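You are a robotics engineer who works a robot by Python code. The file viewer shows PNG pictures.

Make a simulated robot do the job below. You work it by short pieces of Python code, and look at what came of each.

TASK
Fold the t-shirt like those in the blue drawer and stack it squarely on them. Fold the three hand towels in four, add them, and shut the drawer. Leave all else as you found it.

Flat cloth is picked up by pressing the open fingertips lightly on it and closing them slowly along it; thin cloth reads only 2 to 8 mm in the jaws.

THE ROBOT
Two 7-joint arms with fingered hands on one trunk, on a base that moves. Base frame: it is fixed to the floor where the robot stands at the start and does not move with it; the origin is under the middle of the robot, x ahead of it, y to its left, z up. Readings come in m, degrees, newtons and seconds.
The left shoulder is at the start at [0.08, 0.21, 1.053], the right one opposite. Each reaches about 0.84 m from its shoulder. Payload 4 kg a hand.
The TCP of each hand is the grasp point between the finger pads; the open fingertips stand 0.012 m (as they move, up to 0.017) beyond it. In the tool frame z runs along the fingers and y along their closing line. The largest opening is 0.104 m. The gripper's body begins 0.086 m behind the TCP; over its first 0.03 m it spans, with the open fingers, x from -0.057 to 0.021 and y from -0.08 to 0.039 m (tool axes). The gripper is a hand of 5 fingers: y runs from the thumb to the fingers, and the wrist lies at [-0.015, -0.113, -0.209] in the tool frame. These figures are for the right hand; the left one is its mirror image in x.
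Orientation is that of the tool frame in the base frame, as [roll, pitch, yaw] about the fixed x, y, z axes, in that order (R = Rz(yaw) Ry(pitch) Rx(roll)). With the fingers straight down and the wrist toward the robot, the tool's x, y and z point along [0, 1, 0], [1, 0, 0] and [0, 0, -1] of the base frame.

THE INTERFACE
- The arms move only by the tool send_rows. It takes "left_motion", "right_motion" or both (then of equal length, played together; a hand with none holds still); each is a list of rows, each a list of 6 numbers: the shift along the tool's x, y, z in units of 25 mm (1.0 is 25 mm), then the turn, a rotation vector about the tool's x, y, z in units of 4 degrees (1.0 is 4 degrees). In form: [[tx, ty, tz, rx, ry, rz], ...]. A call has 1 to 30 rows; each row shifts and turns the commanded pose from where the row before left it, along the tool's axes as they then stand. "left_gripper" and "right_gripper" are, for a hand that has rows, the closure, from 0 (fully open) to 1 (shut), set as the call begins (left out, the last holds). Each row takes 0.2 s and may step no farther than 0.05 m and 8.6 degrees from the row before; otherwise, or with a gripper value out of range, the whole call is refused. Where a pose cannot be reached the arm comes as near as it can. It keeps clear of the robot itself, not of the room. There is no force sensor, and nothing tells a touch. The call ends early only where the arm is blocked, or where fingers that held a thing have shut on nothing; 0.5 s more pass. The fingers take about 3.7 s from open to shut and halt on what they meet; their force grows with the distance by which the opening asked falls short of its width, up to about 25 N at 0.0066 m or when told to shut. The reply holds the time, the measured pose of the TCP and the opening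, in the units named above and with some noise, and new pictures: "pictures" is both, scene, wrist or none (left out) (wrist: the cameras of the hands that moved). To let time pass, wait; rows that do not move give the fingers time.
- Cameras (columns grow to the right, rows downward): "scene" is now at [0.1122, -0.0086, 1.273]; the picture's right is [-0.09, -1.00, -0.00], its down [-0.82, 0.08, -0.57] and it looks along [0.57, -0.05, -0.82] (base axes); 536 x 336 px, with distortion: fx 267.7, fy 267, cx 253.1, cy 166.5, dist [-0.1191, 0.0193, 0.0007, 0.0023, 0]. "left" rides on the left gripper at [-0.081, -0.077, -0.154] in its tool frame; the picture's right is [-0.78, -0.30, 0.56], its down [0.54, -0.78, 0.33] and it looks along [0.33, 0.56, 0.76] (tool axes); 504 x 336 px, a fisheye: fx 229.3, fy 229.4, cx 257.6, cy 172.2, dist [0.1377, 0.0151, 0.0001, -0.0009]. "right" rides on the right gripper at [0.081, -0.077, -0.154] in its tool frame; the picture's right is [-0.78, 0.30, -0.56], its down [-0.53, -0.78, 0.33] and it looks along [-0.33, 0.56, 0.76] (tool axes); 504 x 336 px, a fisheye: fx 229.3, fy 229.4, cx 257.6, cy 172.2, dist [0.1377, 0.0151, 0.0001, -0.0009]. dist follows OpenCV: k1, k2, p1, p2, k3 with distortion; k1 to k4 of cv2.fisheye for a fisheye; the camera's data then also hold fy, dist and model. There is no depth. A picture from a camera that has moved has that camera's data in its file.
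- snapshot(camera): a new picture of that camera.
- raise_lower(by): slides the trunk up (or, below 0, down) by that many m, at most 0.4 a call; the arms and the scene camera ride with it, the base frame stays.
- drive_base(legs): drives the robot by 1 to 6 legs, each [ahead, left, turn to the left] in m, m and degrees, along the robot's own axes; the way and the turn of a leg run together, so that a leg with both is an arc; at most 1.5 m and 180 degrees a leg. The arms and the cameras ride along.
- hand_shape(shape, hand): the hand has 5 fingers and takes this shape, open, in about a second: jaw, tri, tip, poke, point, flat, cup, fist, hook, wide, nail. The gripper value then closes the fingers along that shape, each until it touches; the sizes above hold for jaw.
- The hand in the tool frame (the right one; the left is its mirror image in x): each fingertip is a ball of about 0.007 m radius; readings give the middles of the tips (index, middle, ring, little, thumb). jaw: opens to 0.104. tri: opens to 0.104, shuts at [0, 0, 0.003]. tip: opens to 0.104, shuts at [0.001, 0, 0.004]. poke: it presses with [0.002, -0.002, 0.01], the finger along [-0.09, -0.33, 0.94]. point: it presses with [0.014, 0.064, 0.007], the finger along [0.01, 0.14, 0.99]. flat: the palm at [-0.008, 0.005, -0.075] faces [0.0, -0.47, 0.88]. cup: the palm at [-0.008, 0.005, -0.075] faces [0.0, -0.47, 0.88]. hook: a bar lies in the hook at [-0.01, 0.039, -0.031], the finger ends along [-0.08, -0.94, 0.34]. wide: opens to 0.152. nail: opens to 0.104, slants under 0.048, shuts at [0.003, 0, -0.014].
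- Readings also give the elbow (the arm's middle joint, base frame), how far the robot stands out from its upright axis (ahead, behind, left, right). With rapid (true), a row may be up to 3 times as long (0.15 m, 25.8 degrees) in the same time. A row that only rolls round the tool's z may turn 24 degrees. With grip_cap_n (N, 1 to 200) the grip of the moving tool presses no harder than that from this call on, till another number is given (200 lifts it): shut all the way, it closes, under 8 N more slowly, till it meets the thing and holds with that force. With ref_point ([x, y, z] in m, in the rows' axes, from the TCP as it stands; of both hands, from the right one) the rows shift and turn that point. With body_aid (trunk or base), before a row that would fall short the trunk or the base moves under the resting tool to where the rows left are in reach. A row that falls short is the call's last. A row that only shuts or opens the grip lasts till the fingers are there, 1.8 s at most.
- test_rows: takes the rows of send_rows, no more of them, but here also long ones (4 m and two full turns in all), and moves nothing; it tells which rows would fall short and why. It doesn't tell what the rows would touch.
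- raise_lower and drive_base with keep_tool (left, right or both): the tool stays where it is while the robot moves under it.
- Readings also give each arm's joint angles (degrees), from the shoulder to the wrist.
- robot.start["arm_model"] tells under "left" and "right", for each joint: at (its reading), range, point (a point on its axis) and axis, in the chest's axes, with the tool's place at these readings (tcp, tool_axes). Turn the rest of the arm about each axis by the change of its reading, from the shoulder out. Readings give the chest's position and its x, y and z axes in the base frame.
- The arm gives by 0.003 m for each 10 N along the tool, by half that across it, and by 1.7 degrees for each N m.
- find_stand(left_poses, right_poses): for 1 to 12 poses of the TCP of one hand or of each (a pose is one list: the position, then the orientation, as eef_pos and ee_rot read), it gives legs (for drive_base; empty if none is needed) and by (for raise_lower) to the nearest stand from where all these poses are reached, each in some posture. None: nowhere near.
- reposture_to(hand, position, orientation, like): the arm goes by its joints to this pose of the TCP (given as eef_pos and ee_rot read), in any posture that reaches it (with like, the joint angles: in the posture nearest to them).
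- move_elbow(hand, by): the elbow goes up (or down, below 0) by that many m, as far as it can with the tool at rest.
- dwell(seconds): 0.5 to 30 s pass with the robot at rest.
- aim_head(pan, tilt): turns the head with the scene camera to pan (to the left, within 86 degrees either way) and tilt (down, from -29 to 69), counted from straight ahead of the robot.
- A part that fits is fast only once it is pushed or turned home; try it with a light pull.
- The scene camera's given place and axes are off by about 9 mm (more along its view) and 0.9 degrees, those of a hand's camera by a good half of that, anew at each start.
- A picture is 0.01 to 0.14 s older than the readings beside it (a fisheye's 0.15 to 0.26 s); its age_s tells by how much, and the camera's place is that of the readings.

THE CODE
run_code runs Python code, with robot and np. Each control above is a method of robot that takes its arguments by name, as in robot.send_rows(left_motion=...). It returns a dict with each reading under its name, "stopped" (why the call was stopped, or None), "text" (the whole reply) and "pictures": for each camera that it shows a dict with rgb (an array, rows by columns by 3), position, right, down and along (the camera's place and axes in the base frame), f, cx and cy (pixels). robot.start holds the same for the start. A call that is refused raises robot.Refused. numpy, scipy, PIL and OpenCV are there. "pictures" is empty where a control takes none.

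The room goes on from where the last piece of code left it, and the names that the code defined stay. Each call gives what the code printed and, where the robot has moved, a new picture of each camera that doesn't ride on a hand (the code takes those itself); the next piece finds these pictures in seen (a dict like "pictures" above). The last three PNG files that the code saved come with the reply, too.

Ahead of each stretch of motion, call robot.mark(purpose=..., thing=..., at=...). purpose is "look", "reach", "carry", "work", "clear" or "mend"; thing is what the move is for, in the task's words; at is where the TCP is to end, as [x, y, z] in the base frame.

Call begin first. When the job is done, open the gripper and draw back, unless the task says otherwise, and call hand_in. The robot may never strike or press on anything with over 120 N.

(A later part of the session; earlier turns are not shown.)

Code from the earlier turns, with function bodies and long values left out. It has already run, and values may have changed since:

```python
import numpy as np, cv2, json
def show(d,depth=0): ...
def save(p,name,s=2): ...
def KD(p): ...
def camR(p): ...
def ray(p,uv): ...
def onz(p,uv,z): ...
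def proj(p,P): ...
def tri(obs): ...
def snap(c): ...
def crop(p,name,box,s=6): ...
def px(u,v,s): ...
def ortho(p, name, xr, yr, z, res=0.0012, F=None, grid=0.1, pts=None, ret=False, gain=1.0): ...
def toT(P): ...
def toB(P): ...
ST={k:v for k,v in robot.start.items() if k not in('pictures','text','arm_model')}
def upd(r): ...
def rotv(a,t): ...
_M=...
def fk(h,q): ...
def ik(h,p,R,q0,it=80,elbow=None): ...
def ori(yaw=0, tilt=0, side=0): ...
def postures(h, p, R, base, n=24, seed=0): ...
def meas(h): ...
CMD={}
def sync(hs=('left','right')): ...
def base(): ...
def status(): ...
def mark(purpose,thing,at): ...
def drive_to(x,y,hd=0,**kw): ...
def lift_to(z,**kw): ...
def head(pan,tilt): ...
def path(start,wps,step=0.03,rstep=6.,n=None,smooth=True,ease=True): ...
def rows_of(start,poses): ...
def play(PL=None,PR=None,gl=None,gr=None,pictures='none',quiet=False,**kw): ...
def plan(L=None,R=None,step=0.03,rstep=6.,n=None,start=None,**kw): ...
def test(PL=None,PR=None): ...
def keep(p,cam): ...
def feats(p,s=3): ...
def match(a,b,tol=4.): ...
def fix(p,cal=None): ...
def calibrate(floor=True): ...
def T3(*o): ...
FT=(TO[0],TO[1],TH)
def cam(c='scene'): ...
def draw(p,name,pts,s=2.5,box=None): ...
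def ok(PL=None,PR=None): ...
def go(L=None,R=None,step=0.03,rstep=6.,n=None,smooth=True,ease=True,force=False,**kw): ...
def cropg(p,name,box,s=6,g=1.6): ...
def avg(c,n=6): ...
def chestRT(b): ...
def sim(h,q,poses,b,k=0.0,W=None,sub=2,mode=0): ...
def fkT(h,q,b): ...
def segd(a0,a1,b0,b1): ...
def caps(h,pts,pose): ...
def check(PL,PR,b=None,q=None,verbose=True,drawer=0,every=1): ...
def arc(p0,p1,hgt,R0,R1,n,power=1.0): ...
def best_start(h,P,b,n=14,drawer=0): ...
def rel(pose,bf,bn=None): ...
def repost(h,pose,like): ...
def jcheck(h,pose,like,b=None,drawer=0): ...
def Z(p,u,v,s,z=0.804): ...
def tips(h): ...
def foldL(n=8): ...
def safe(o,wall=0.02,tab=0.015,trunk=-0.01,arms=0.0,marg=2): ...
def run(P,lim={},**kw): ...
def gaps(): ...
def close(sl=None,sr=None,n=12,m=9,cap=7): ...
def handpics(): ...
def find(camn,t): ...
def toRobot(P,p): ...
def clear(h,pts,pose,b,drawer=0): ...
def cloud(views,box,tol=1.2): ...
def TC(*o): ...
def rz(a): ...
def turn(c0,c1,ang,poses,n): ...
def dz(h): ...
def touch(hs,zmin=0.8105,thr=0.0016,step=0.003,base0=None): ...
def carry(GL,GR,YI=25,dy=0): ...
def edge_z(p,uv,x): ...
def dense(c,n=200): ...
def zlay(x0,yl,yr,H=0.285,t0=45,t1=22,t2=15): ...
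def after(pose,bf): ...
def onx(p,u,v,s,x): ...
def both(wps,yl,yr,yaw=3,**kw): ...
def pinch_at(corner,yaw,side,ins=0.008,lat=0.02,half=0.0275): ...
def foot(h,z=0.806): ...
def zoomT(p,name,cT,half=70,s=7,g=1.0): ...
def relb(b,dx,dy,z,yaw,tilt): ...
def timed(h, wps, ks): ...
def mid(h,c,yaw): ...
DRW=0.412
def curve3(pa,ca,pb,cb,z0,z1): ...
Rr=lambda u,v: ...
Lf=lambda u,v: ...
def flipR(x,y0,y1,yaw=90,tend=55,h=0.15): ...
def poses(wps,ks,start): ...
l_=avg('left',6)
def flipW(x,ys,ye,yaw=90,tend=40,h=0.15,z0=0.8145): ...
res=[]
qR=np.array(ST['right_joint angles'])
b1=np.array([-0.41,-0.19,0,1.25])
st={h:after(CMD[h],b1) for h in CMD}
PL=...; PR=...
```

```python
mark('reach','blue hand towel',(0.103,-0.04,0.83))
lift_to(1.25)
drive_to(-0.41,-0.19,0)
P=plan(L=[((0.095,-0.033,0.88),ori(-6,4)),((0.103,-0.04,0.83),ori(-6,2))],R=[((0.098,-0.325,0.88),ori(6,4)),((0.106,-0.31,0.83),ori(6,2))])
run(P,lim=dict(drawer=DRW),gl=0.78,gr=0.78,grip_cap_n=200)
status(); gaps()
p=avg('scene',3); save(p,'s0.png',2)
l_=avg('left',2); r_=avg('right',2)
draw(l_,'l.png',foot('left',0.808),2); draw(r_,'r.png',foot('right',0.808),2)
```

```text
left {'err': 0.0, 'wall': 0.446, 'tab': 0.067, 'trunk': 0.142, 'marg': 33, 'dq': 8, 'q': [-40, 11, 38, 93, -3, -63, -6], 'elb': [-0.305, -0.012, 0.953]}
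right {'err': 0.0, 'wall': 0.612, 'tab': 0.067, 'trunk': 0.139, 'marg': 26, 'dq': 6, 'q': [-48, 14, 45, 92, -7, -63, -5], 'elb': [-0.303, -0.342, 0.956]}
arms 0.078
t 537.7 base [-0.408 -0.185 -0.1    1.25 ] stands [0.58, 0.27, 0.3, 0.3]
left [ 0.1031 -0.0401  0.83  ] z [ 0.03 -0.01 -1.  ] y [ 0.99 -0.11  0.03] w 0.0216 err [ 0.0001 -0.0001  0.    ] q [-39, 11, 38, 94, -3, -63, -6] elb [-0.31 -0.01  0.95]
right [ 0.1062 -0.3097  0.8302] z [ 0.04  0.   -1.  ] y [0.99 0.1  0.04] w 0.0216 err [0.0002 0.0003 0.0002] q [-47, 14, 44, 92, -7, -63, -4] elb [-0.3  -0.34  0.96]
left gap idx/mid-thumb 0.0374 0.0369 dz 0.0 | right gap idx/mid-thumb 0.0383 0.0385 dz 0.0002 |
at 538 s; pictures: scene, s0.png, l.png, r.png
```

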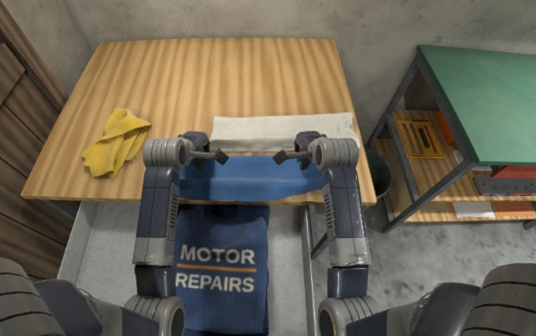

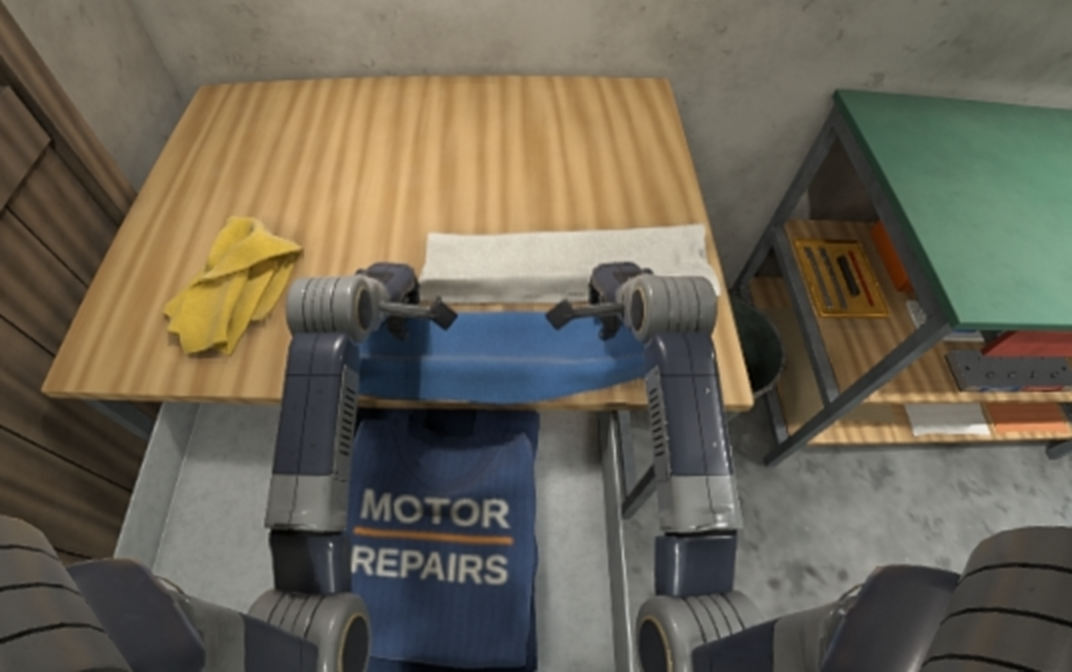

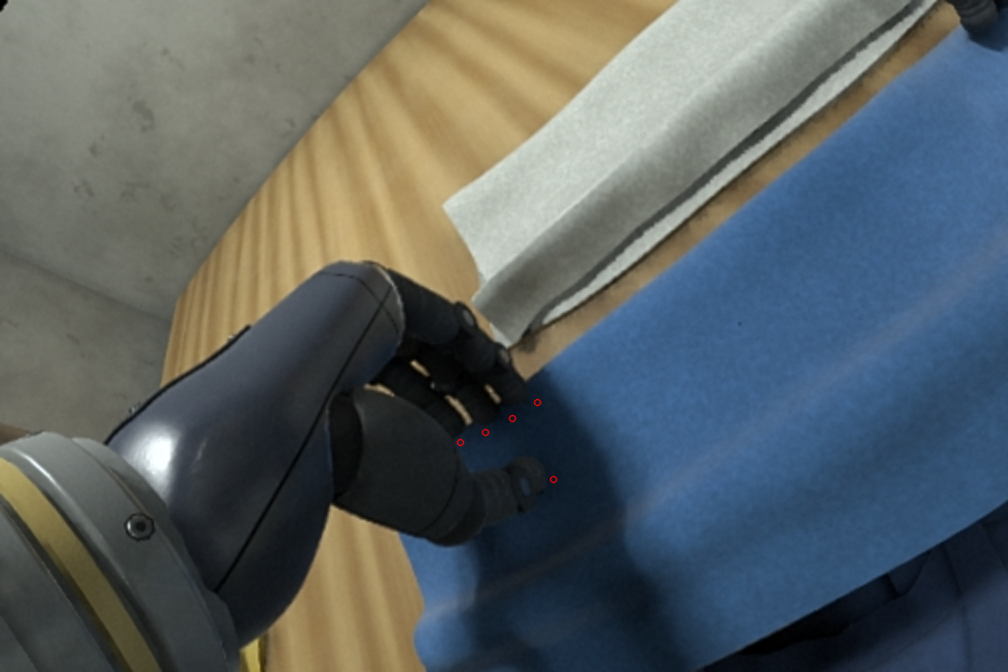

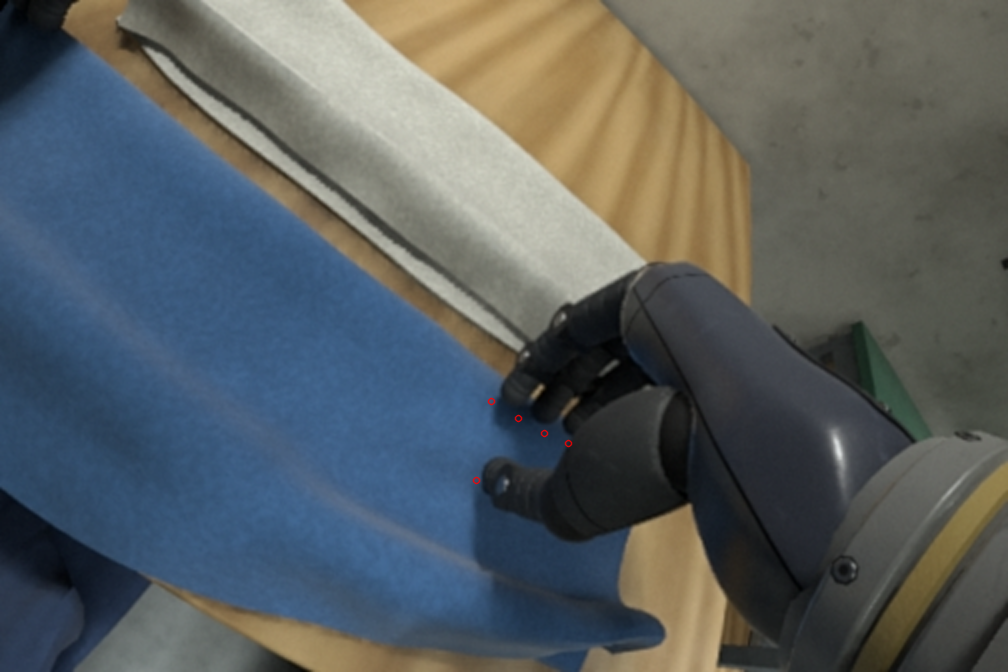

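```python
mark('mend','blue hand towel',(0.025,-0.04,0.815))
P=plan(L=[((0.103,-0.04,0.8165),None)],R=[((0.106,-0.31,0.8172),None)],step=0.008)
play(*P); gaps()
touch(['left','right'],zmin=0.8135,thr=0.0013,step=0.0015,base0={'left':0,'right':0})
gaps()
zl,zr=CMD['left'][0][2],CMD['right'][0][2]
P=plan(L=[((0.024,-0.04,zl),None)],R=[((0.025,-0.31,zr),None)],step=0.01)
run(P,lim=dict(drawer=DRW))
gaps()
p=avg('scene',3); cropg(p,'c1.png',(150,130,380,250),5,1.2)
l_=avg('left',2); r_=avg('right',2); save(l_,'l.png',2); save(r_,'r.png',2)
```

```text
left gap idx/mid-thumb 0.0374 0.0369 dz 0.0014 | right gap idx/mid-thumb 0.0383 0.0385 dz 0.0016 | 
left gap idx/mid-thumb 0.0374 0.0369 dz 0.0014 | right gap idx/mid-thumb 0.0383 0.0385 dz 0.0016 | 
left {'err': 0.0, 'wall': 0.453, 'tab': 0.054, 'trunk': 0.145, 'marg': 41, 'dq': 2, 'q': [-44, -8, 31, 106, -1, -60, 9], 'elb': [-0.379, 0.059, 0.956]}
right {'err': 0.0, 'wall': 0.616, 'tab': 0.054, 'trunk': 0.141, 'marg': 42, 'dq': 2, 'q': [-54, -7, 37, 105, -4, -61, 14], 'elb': [-0.371, -0.43, 0.955]}
arms 0.078
left gap idx/mid-thumb 0.0402 0.0392 dz 0.0009 | right gap idx/mid-thumb 0.0326 0.031 dz 0.0008 |
at 541 s; pictures: scene, c1.png, l.png, r.png
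```

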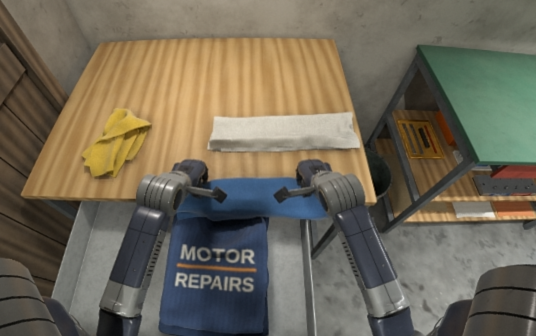

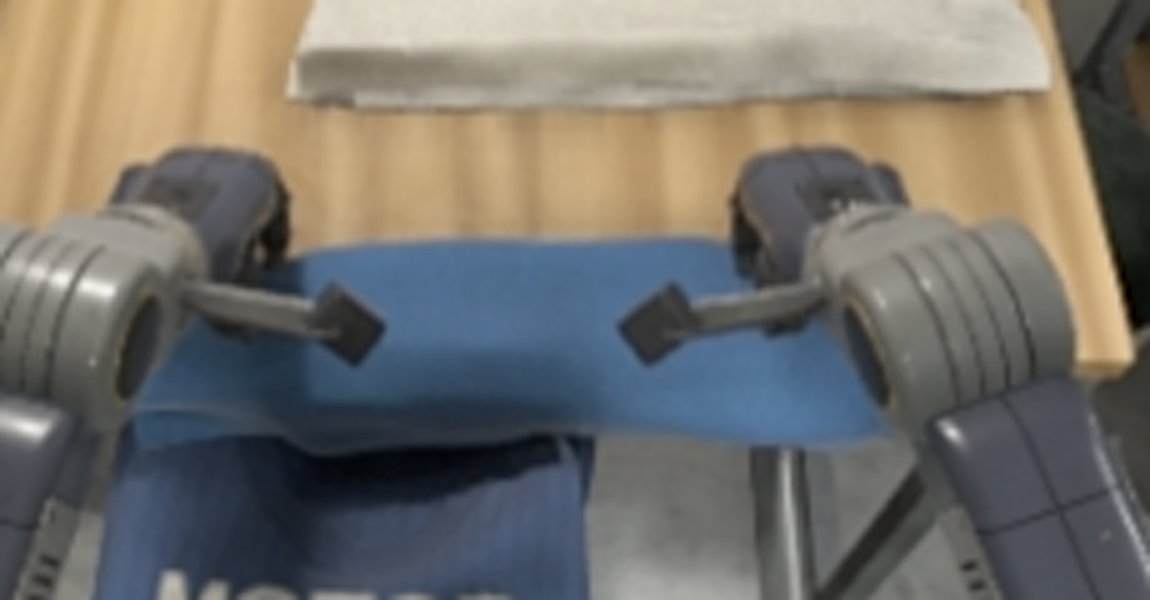

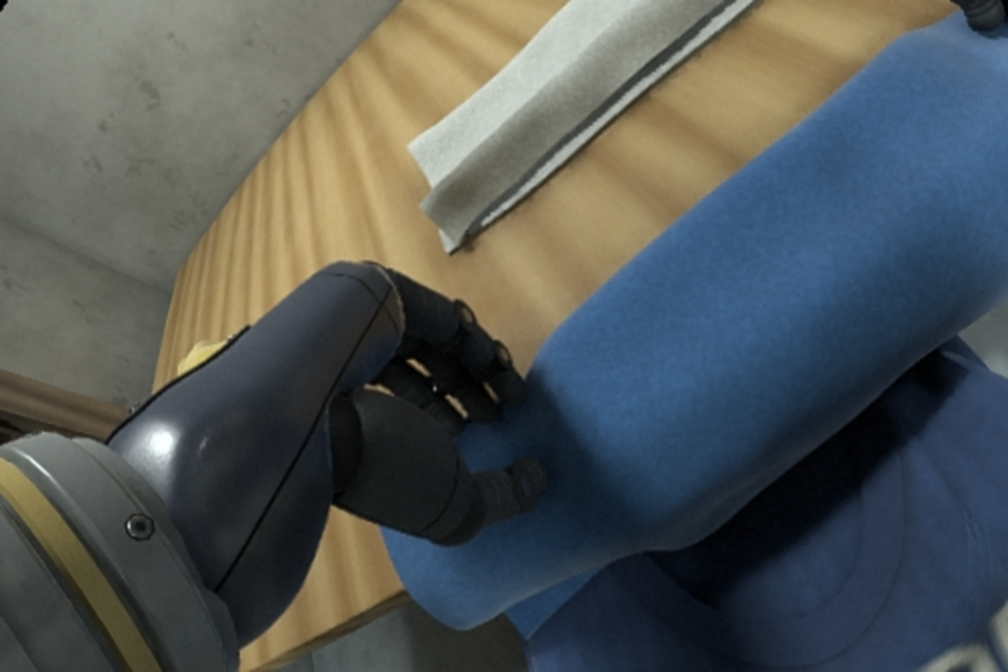

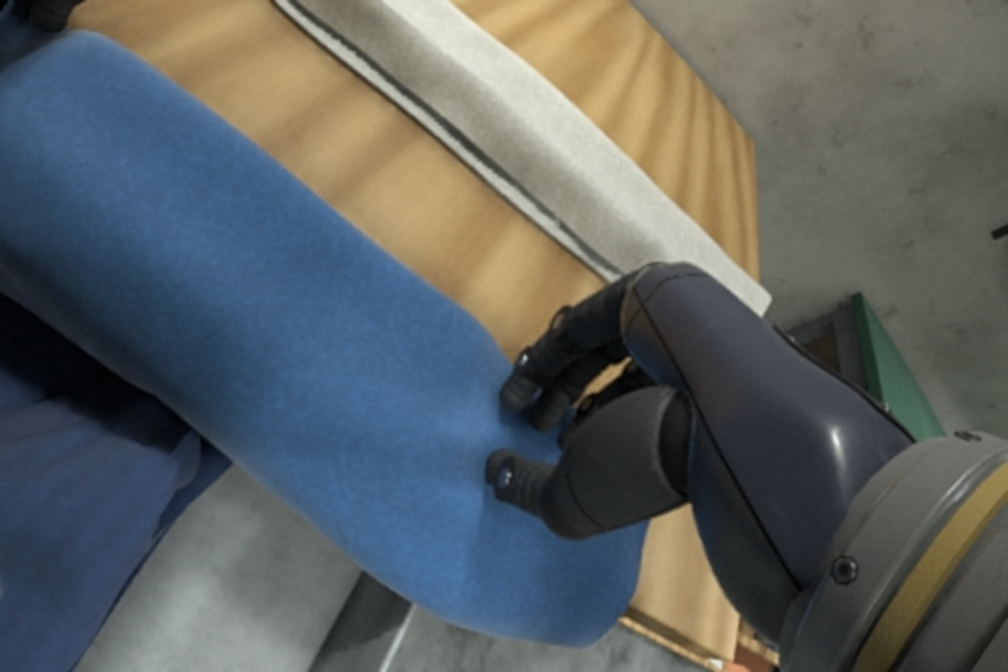

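```python
mark('mend','blue hand towel',(0.109,-0.04,0.816))
P=plan(L=[((0.108,-0.04,zl-0.0003),None)],R=[((0.113,-0.31,zr-0.0003),None)],step=0.009)
run(P,lim=dict(drawer=DRW))
gaps()
p=avg('scene',3); cropg(p,'c1.png',(150,130,380,250),5,1.2)
l_=avg('left',2); r_=avg('right',2); save(l_,'l.png',2); save(r_,'r.png',2)
```

```text
left {'err': 0.0, 'wall': 0.457, 'tab': 0.053, 'trunk': 0.146, 'marg': 42, 'dq': 2, 'q': [-37, 11, 36, 90, -3, -60, -6], 'elb': [-0.303, -0.01, 0.953]}
right {'err': 0.0, 'wall': 0.605, 'tab': 0.054, 'trunk': 0.141, 'marg': 43, 'dq': 2, 'q': [-44, 14, 42, 88, -6, -60, -5], 'elb': [-0.299, -0.345, 0.956]}
arms 0.078
left gap idx/mid-thumb 0.0281 0.0274 dz 0.001 | right gap idx/mid-thumb 0.0333 0.0317 dz 0.0015 |
at 544 s; pictures: scene, c1.png, l.png, r.png
```

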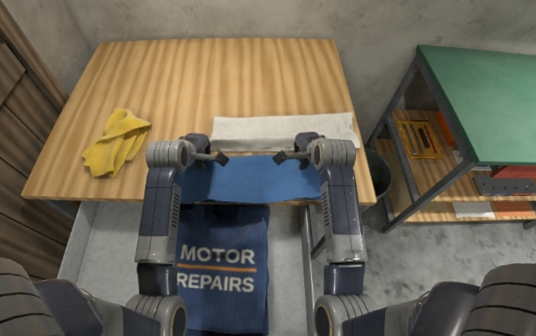

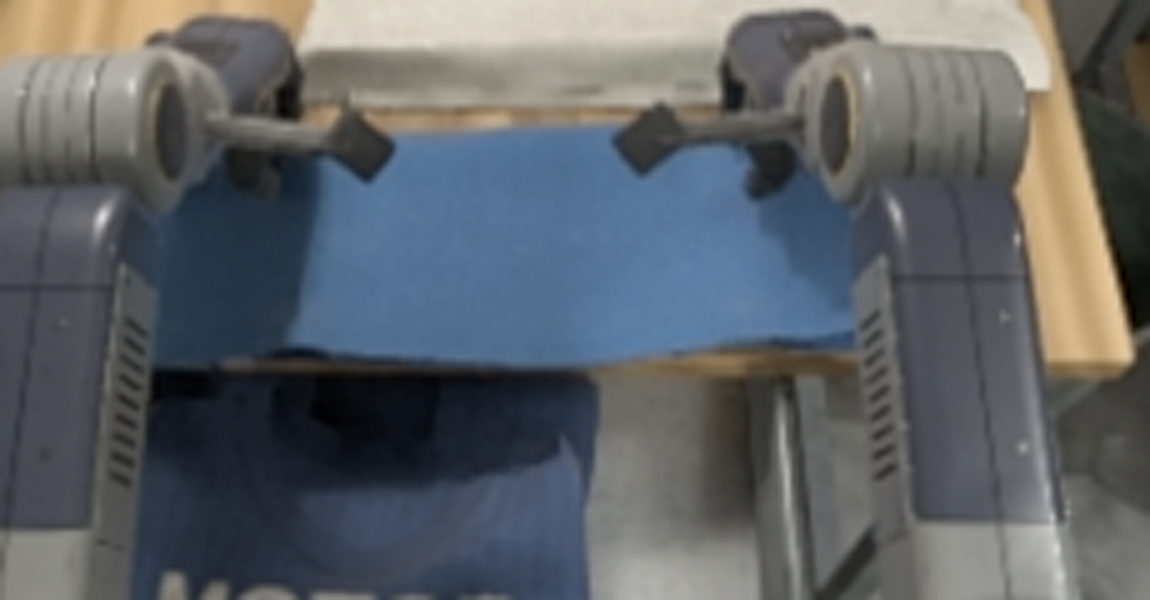

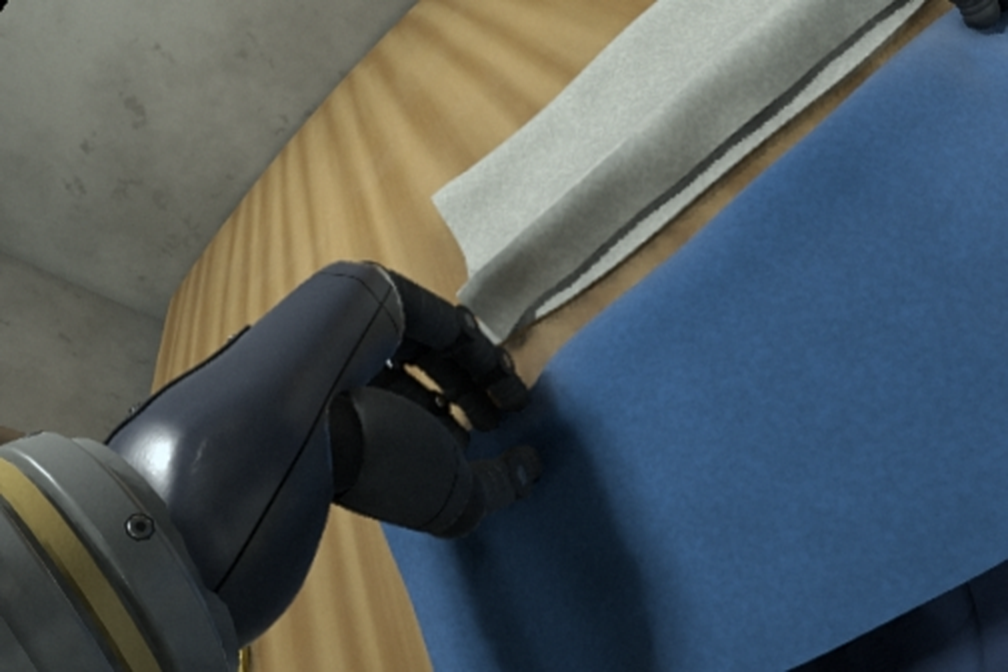

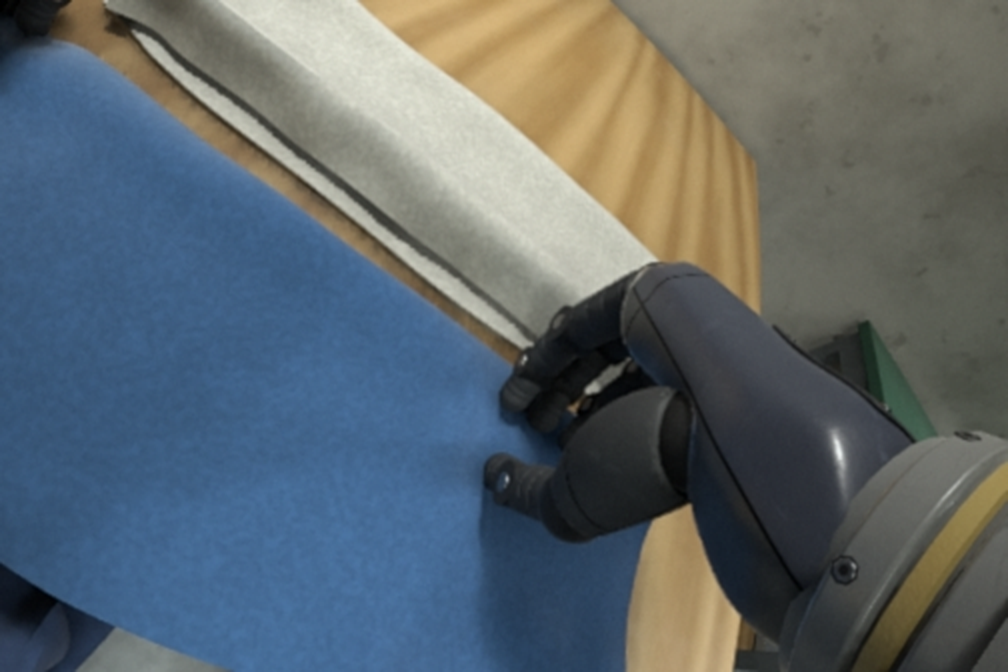

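```python
mark('reach','blue hand towel',(0.07,0.0,0.87))
PL=timed('left',[(0.108,-0.04,0.845,-6,3),(0.08,0.08,0.92,-12,12),(0.02,0.23,0.93,-18,22),(0.02,0.23,0.93,-18,22)],[2,7,13,20])
PR=timed('right',[(0.113,-0.31,0.845,6,3),(0.10,-0.24,0.89,35,5),(0.07,-0.07,0.89,78,4),(0.07,-0.005,0.865,90,2)],[2,8,16,20])
run((PL,PR),lim=dict(drawer=DRW),gl=0.57,gr=0.6)
status(); gaps()
p=avg('scene',4); save(p,'s0.png',2)
l_=avg('left',3); r_=avg('right',3)
save(l_,'l.png',2); draw(r_,'r.png',foot('right',0.808),2)
```

```text
left {'err': 0.0, 'wall': 0.219, 'tab': 0.068, 'trunk': 0.145, 'marg': 14, 'dq': 9, 'q': [13, 22, 55, 96, 41, -100, -74], 'elb': [-0.227, 0.033, 0.969]}
right {'err': 0.0, 'wall': 0.524, 'tab': 0.069, 'trunk': 0.136, 'marg': 32, 'dq': 6, 'q': [-44, 47, 24, 50, 19, -77, -68], 'elb': [-0.187, -0.247, 1.032]}
arms 0.078
t 549.1 base [-0.408 -0.185 -0.1    1.25 ] stands [0.54, 0.27, 0.54, 0.3]
left [0.0198 0.2298 0.9299] z [ 0.36 -0.11 -0.93] y [ 0.88 -0.28  0.37] w 0.0443 err [-0.0002 -0.0002 -0.0001] q [11, 23, 58, 97, 41, -101, -75] elb [-0.22  0.03  0.97]
right [ 0.0706 -0.0052  0.8654] z [ 0.    0.03 -1.  ] y [0.01 1.   0.03] w 0.0421 err [ 0.0006 -0.0002  0.0004] q [-44, 47, 26, 51, 17, -78, -68] elb [-0.19 -0.25  1.03]
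left gap idx/mid-thumb 0.0602 0.0608 dz -0.0001 | right gap idx/mid-thumb 0.0555 0.0567 dz 0.0004 |
at 549 s; pictures: scene, s0.png, l.png, r.png
```

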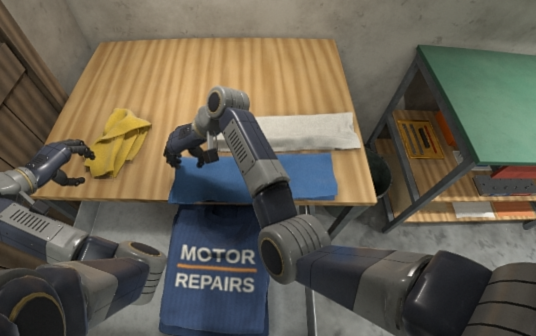

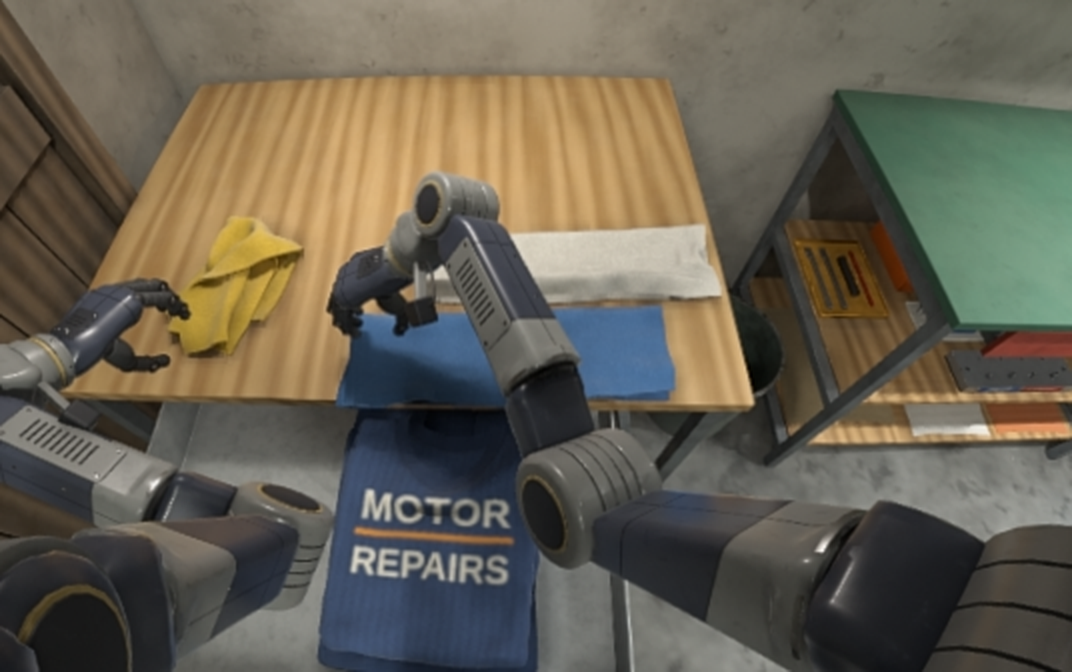

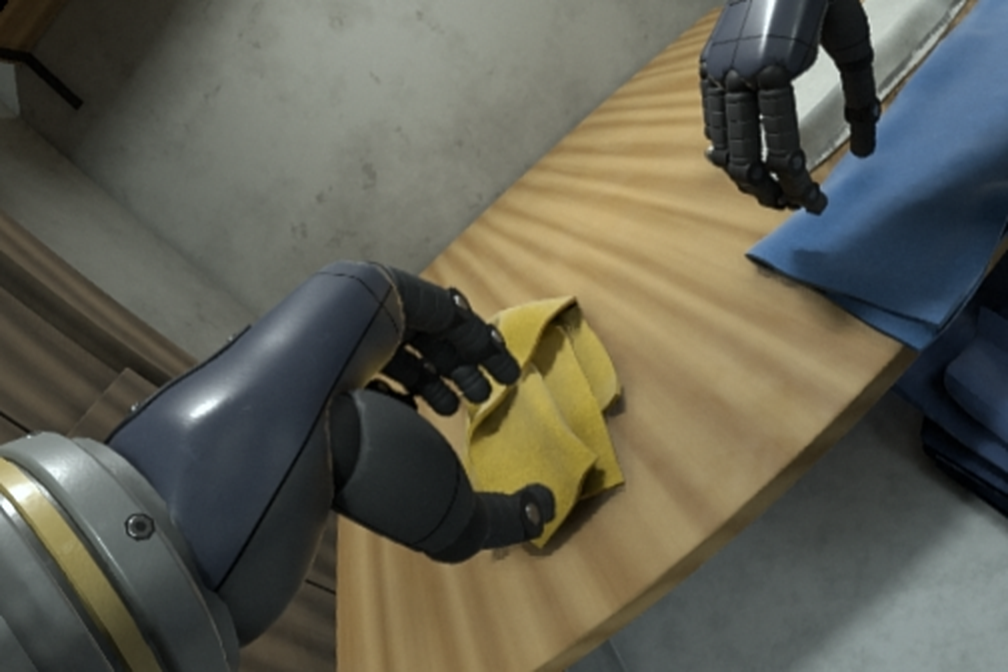

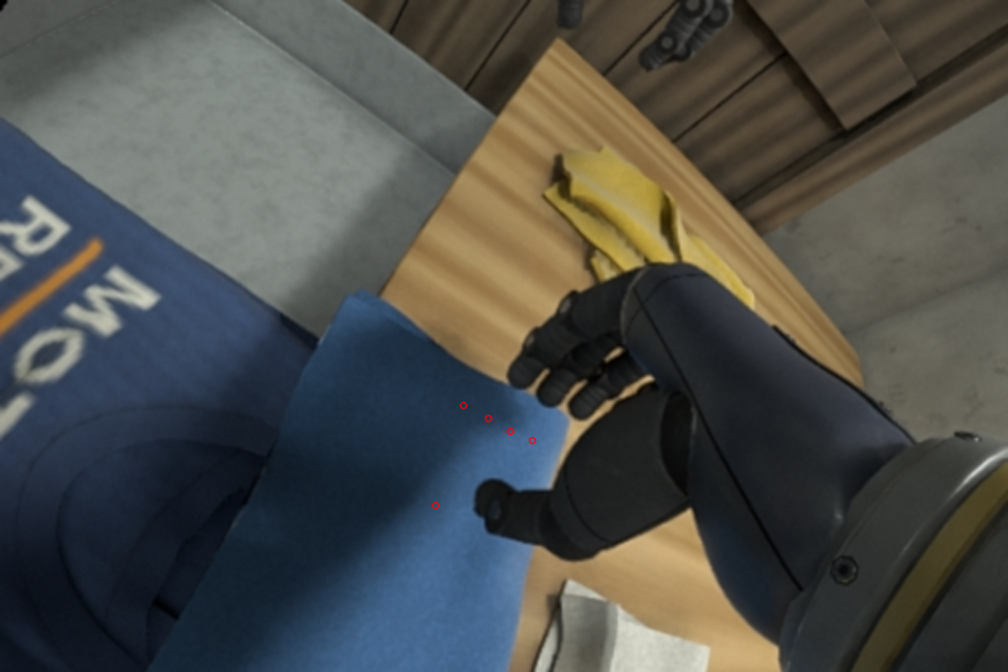

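```python
a=ortho(r_,None,(-0.06,0.2),(-0.1,0.12),0.807,F=FT,res=0.0005,grid=0.02,ret=True,gain=1.4)
ortho(r_,'o1.png',(-0.06,0.2),(-0.1,0.12),0.807,F=FT,res=0.0005,grid=0.02,gain=1.4,pts=foot('right'))
ortho(l_,'o2.png',(-0.06,0.2),(-0.1,0.12),0.807,F=FT,res=0.0005,grid=0.02,gain=1.4,pts=foot('right'))
ortho(p,'o0.png',(-0.06,0.34),(-0.54,0.12),0.806,F=FT,res=0.0006,grid=0.05)
```

```text
at 549 s; pictures: o1.png, o2.png, o0.png
```

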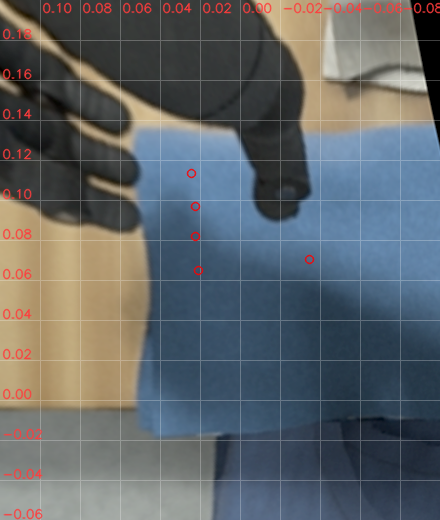

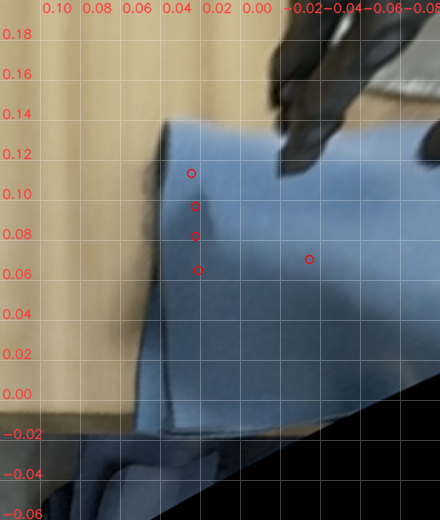

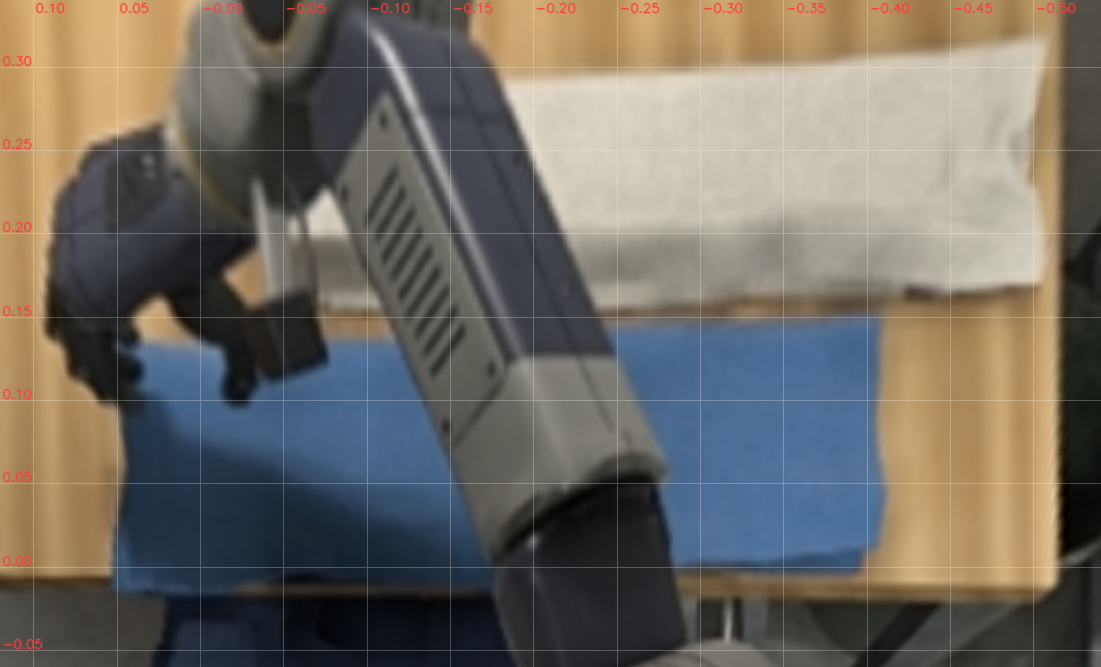

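```python
mark('reach','blue hand towel',(0.058,0.0055,0.8145))
P=plan(R=[((0.058,0.0055,0.83),ori(91.5,2)),((0.058,0.0055,0.8145),None)],step=0.012)
run(P,lim=dict(drawer=DRW)); gaps()
close(None,0.017); gaps()
l_=avg('left',2); r_=avg('right',2)
cropg(l_,'l.png',(330,40,504,200),6,1.4); cropg(r_,'r.png',(130,110,350,300),5,1.5)
```

```text
left {'err': 0.0, 'wall': 0.221, 'tab': 0.157, 'trunk': 0.183, 'marg': 14, 'dq': 0, 'q': [12, 22, 58, 97, 41, -101, -75], 'elb': [-0.224, 0.03, 0.97]}
right {'err': 0.0, 'wall': 0.514, 'tab': 0.052, 'trunk': 0.133, 'marg': 38, 'dq': 2, 'q': [-44, 45, 25, 42, 19, -70, -72], 'elb': [-0.193, -0.248, 1.027]}
arms 0.148
left gap idx/mid-thumb 0.0602 0.0608 dz 0.0 | right gap idx/mid-thumb 0.0555 0.0554 dz 0.0035 | 
left gap idx/mid-thumb 0.0602 0.0608 dz 0.0002 | right gap idx/mid-thumb 0.0229 0.0227 dz 0.0042 |
at 554 s; pictures: scene, l.png, r.png
```

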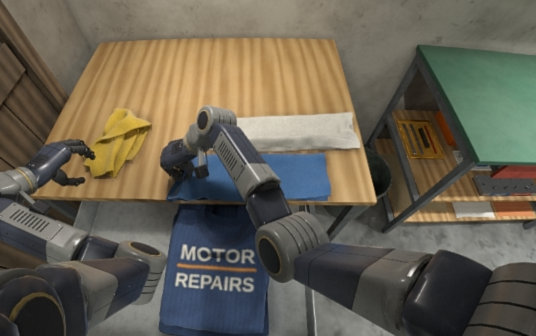

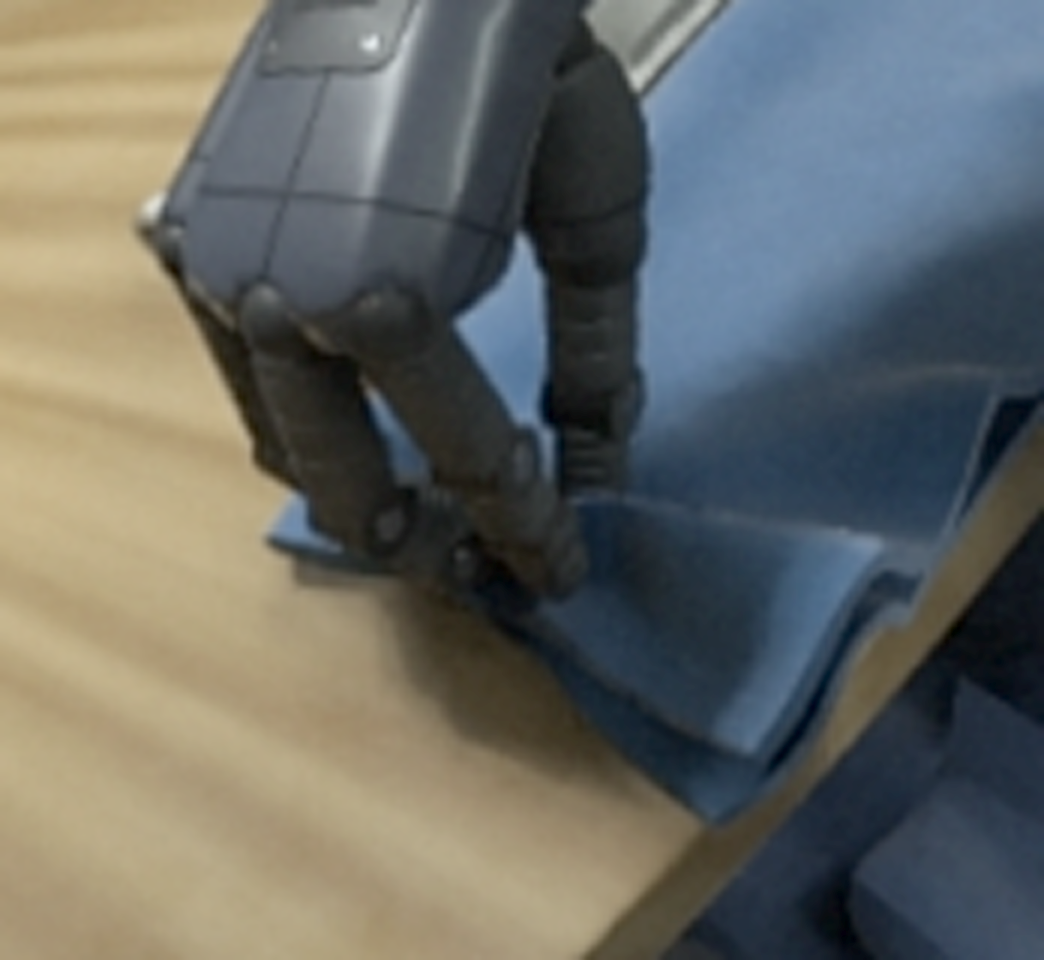

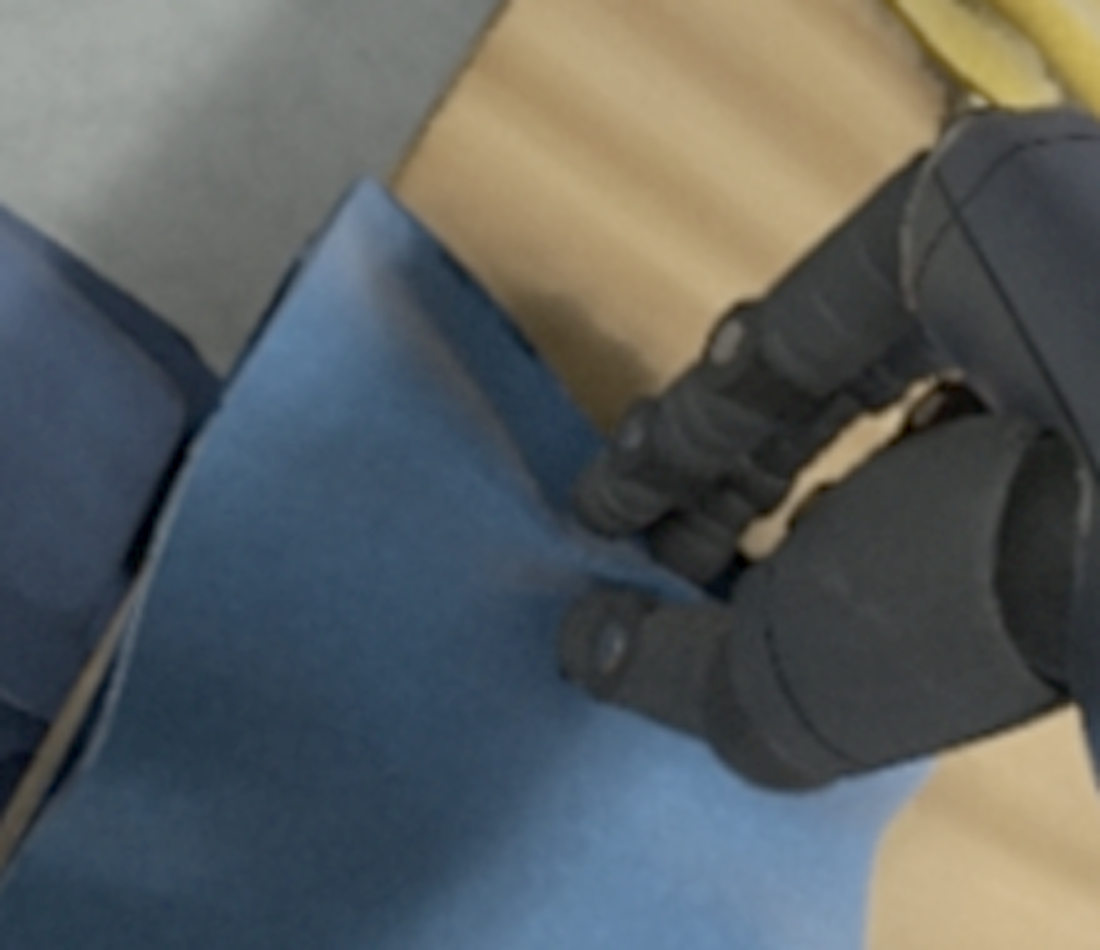

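```python
mark('work','blue hand towel',(0.068,-0.32,0.835))
ys=CMD['right'][0][1]; print(CMD['right'][0])
PR=timed('right',[(0.058,ys-0.002,0.835,91.5,3),(0.0585,ys-0.014,0.872,91.5,6)],[3,6])
run((None,PR),lim=dict(drawer=DRW),gr=1,grip_cap_n=14); gaps()
l_=avg('left',2); r_=avg('right',2); p=avg('scene',3)
cropg(l_,'l.png',(310,10,504,200),5,1.4); cropg(r_,'r.png',(100,110,350,336),4,1.5)
ortho(p,'o0.png',(-0.06,0.34),(-0.54,0.12),0.806,F=FT,res=0.0006,grid=0.05)
```

```text
[0.05755526 0.02248382 0.8145    ]
left {'err': 0.0, 'wall': 0.22, 'tab': 0.157, 'trunk': 0.183, 'marg': 15, 'dq': 0, 'q': [12, 23, 58, 97, 41, -100, -75], 'elb': [-0.223, 0.03, 0.97]}
right {'err': 0.0, 'wall': 0.497, 'tab': 0.057, 'trunk': 0.132, 'marg': 37, 'dq': 4, 'q': [-45, 45, 26, 52, 22, -77, -69], 'elb': [-0.195, -0.246, 1.027]}
arms 0.14
left gap idx/mid-thumb 0.0602 0.0608 dz 0.0 | right gap idx/mid-thumb 0.0193 0.0188 dz -0.0001 |
at 555 s; pictures: scene, l.png, r.png, o0.png
```

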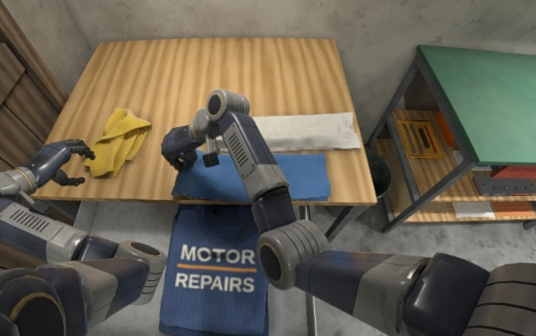

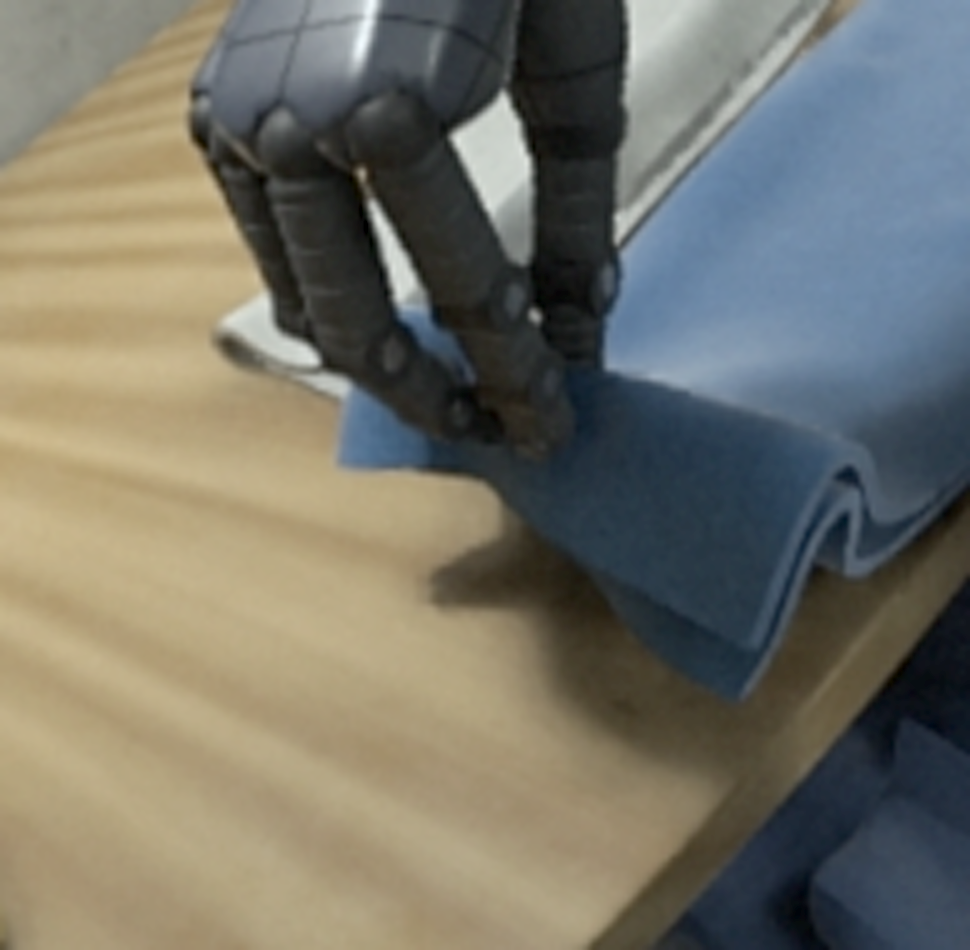

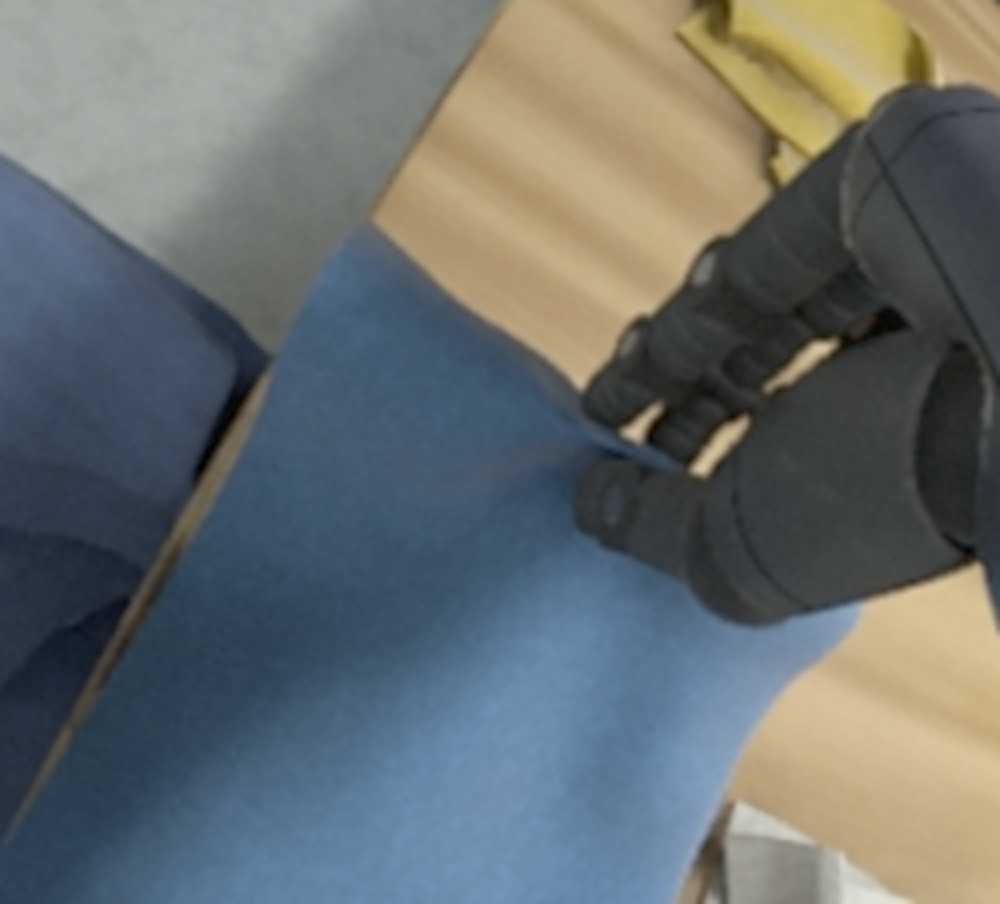

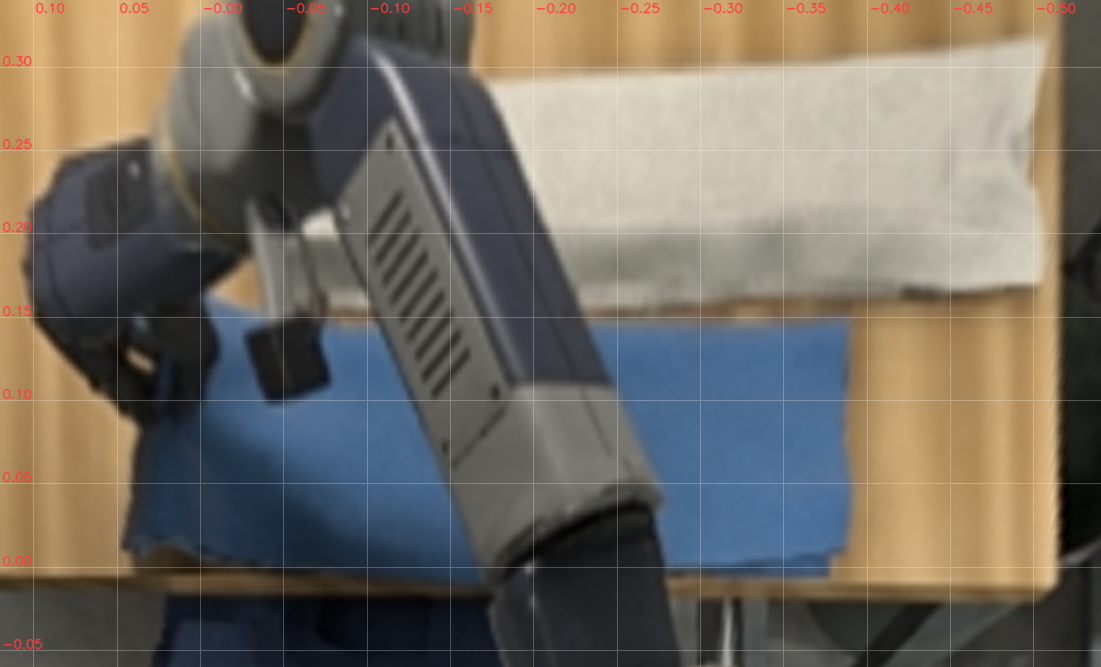

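```python
W=[(0.060,-0.05,0.922,91.5,12),(0.064,-0.17,0.962,91.5,22),(0.067,-0.256,0.952,91.5,30),(0.069,-0.322,0.897,91.5,38),(0.0695,-0.341,0.862,91.5,41)]
PR=timed('right',W,[4,9,13,17,20])
o=check(None,PR+poses([(0.07,-0.355,0.83,91.5,42)],[3],W[-1]),drawer=DRW)
print(ok(None,PR))
```

```text
left {'err': 0.0, 'wall': 0.221, 'tab': 0.158, 'trunk': 0.183, 'marg': 14, 'dq': 0, 'q': [12, 23, 58, 97, 41, -101, -75], 'elb': [-0.223, 0.03, 0.97]}
right {'err': 0.0, 'wall': 0.529, 'tab': 0.033, 'trunk': 0.132, 'marg': 1, 'dq': 7, 'q': [19, 40, 14, 28, 58, -111, -120], 'elb': [-0.161, -0.449, 1.009]}
arms 0.163
True
at 555 s; pictures: scene
```

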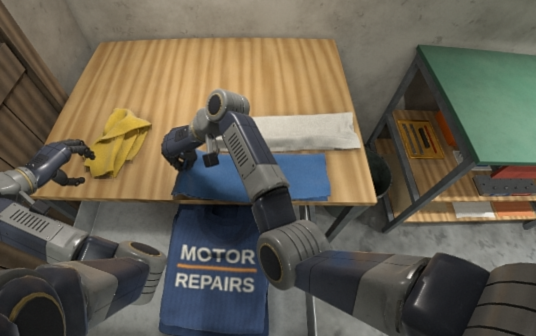

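```python
for ts in ([12,22,30,38,41,42,36],[10,17,23,30,34,36,30],[8,14,19,26,30,33,26]):
    W=[(0.060,-0.05,0.922),(0.064,-0.17,0.962),(0.067,-0.256,0.952),(0.069,-0.322,0.897),(0.0695,-0.341,0.862),(0.07,-0.355,0.83),(0.07,-0.41,0.826)]
    PR=timed('right',[(*w,91.5,t) for w,t in zip(W,ts)],[4,9,13,17,20,23,27])
    S=sim('right',np.array(ST['right_joint angles']),PR,base(),0.01,mode=3)
    print([int(s[0][5]) for s in S][5:],[int(s[0][3]) for s in S][5::3],round(max(s[2] for s in S),4),ok(None,PR))
```

```text
[-97, -101, -105, -108, -110, -113, -114, -114, -114, -114, -114, -114, -113, -113, -113, -112, -111, -110, -110, -110, -111, -111] [74, 78, 75, 65, 50, 36, 25, 24] 0.0 True
[-98, -102, -105, -108, -111, -113, -114, -114, -114, -114, -114, -113, -113, -113, -112, -111, -110, -110, -110, -110, -111, -111] [74, 79, 77, 70, 57, 44, 35, 34] 0.0 True
[-98, -102, -106, -109, -111, -113, -114, -114, -114, -114, -114, -113, -113, -112, -112, -111, -110, -110, -110, -110, -111, -111] [74, 79, 79, 72, 60, 48, 39, 39] 0.0 True
at 555 s; pictures: scene
```

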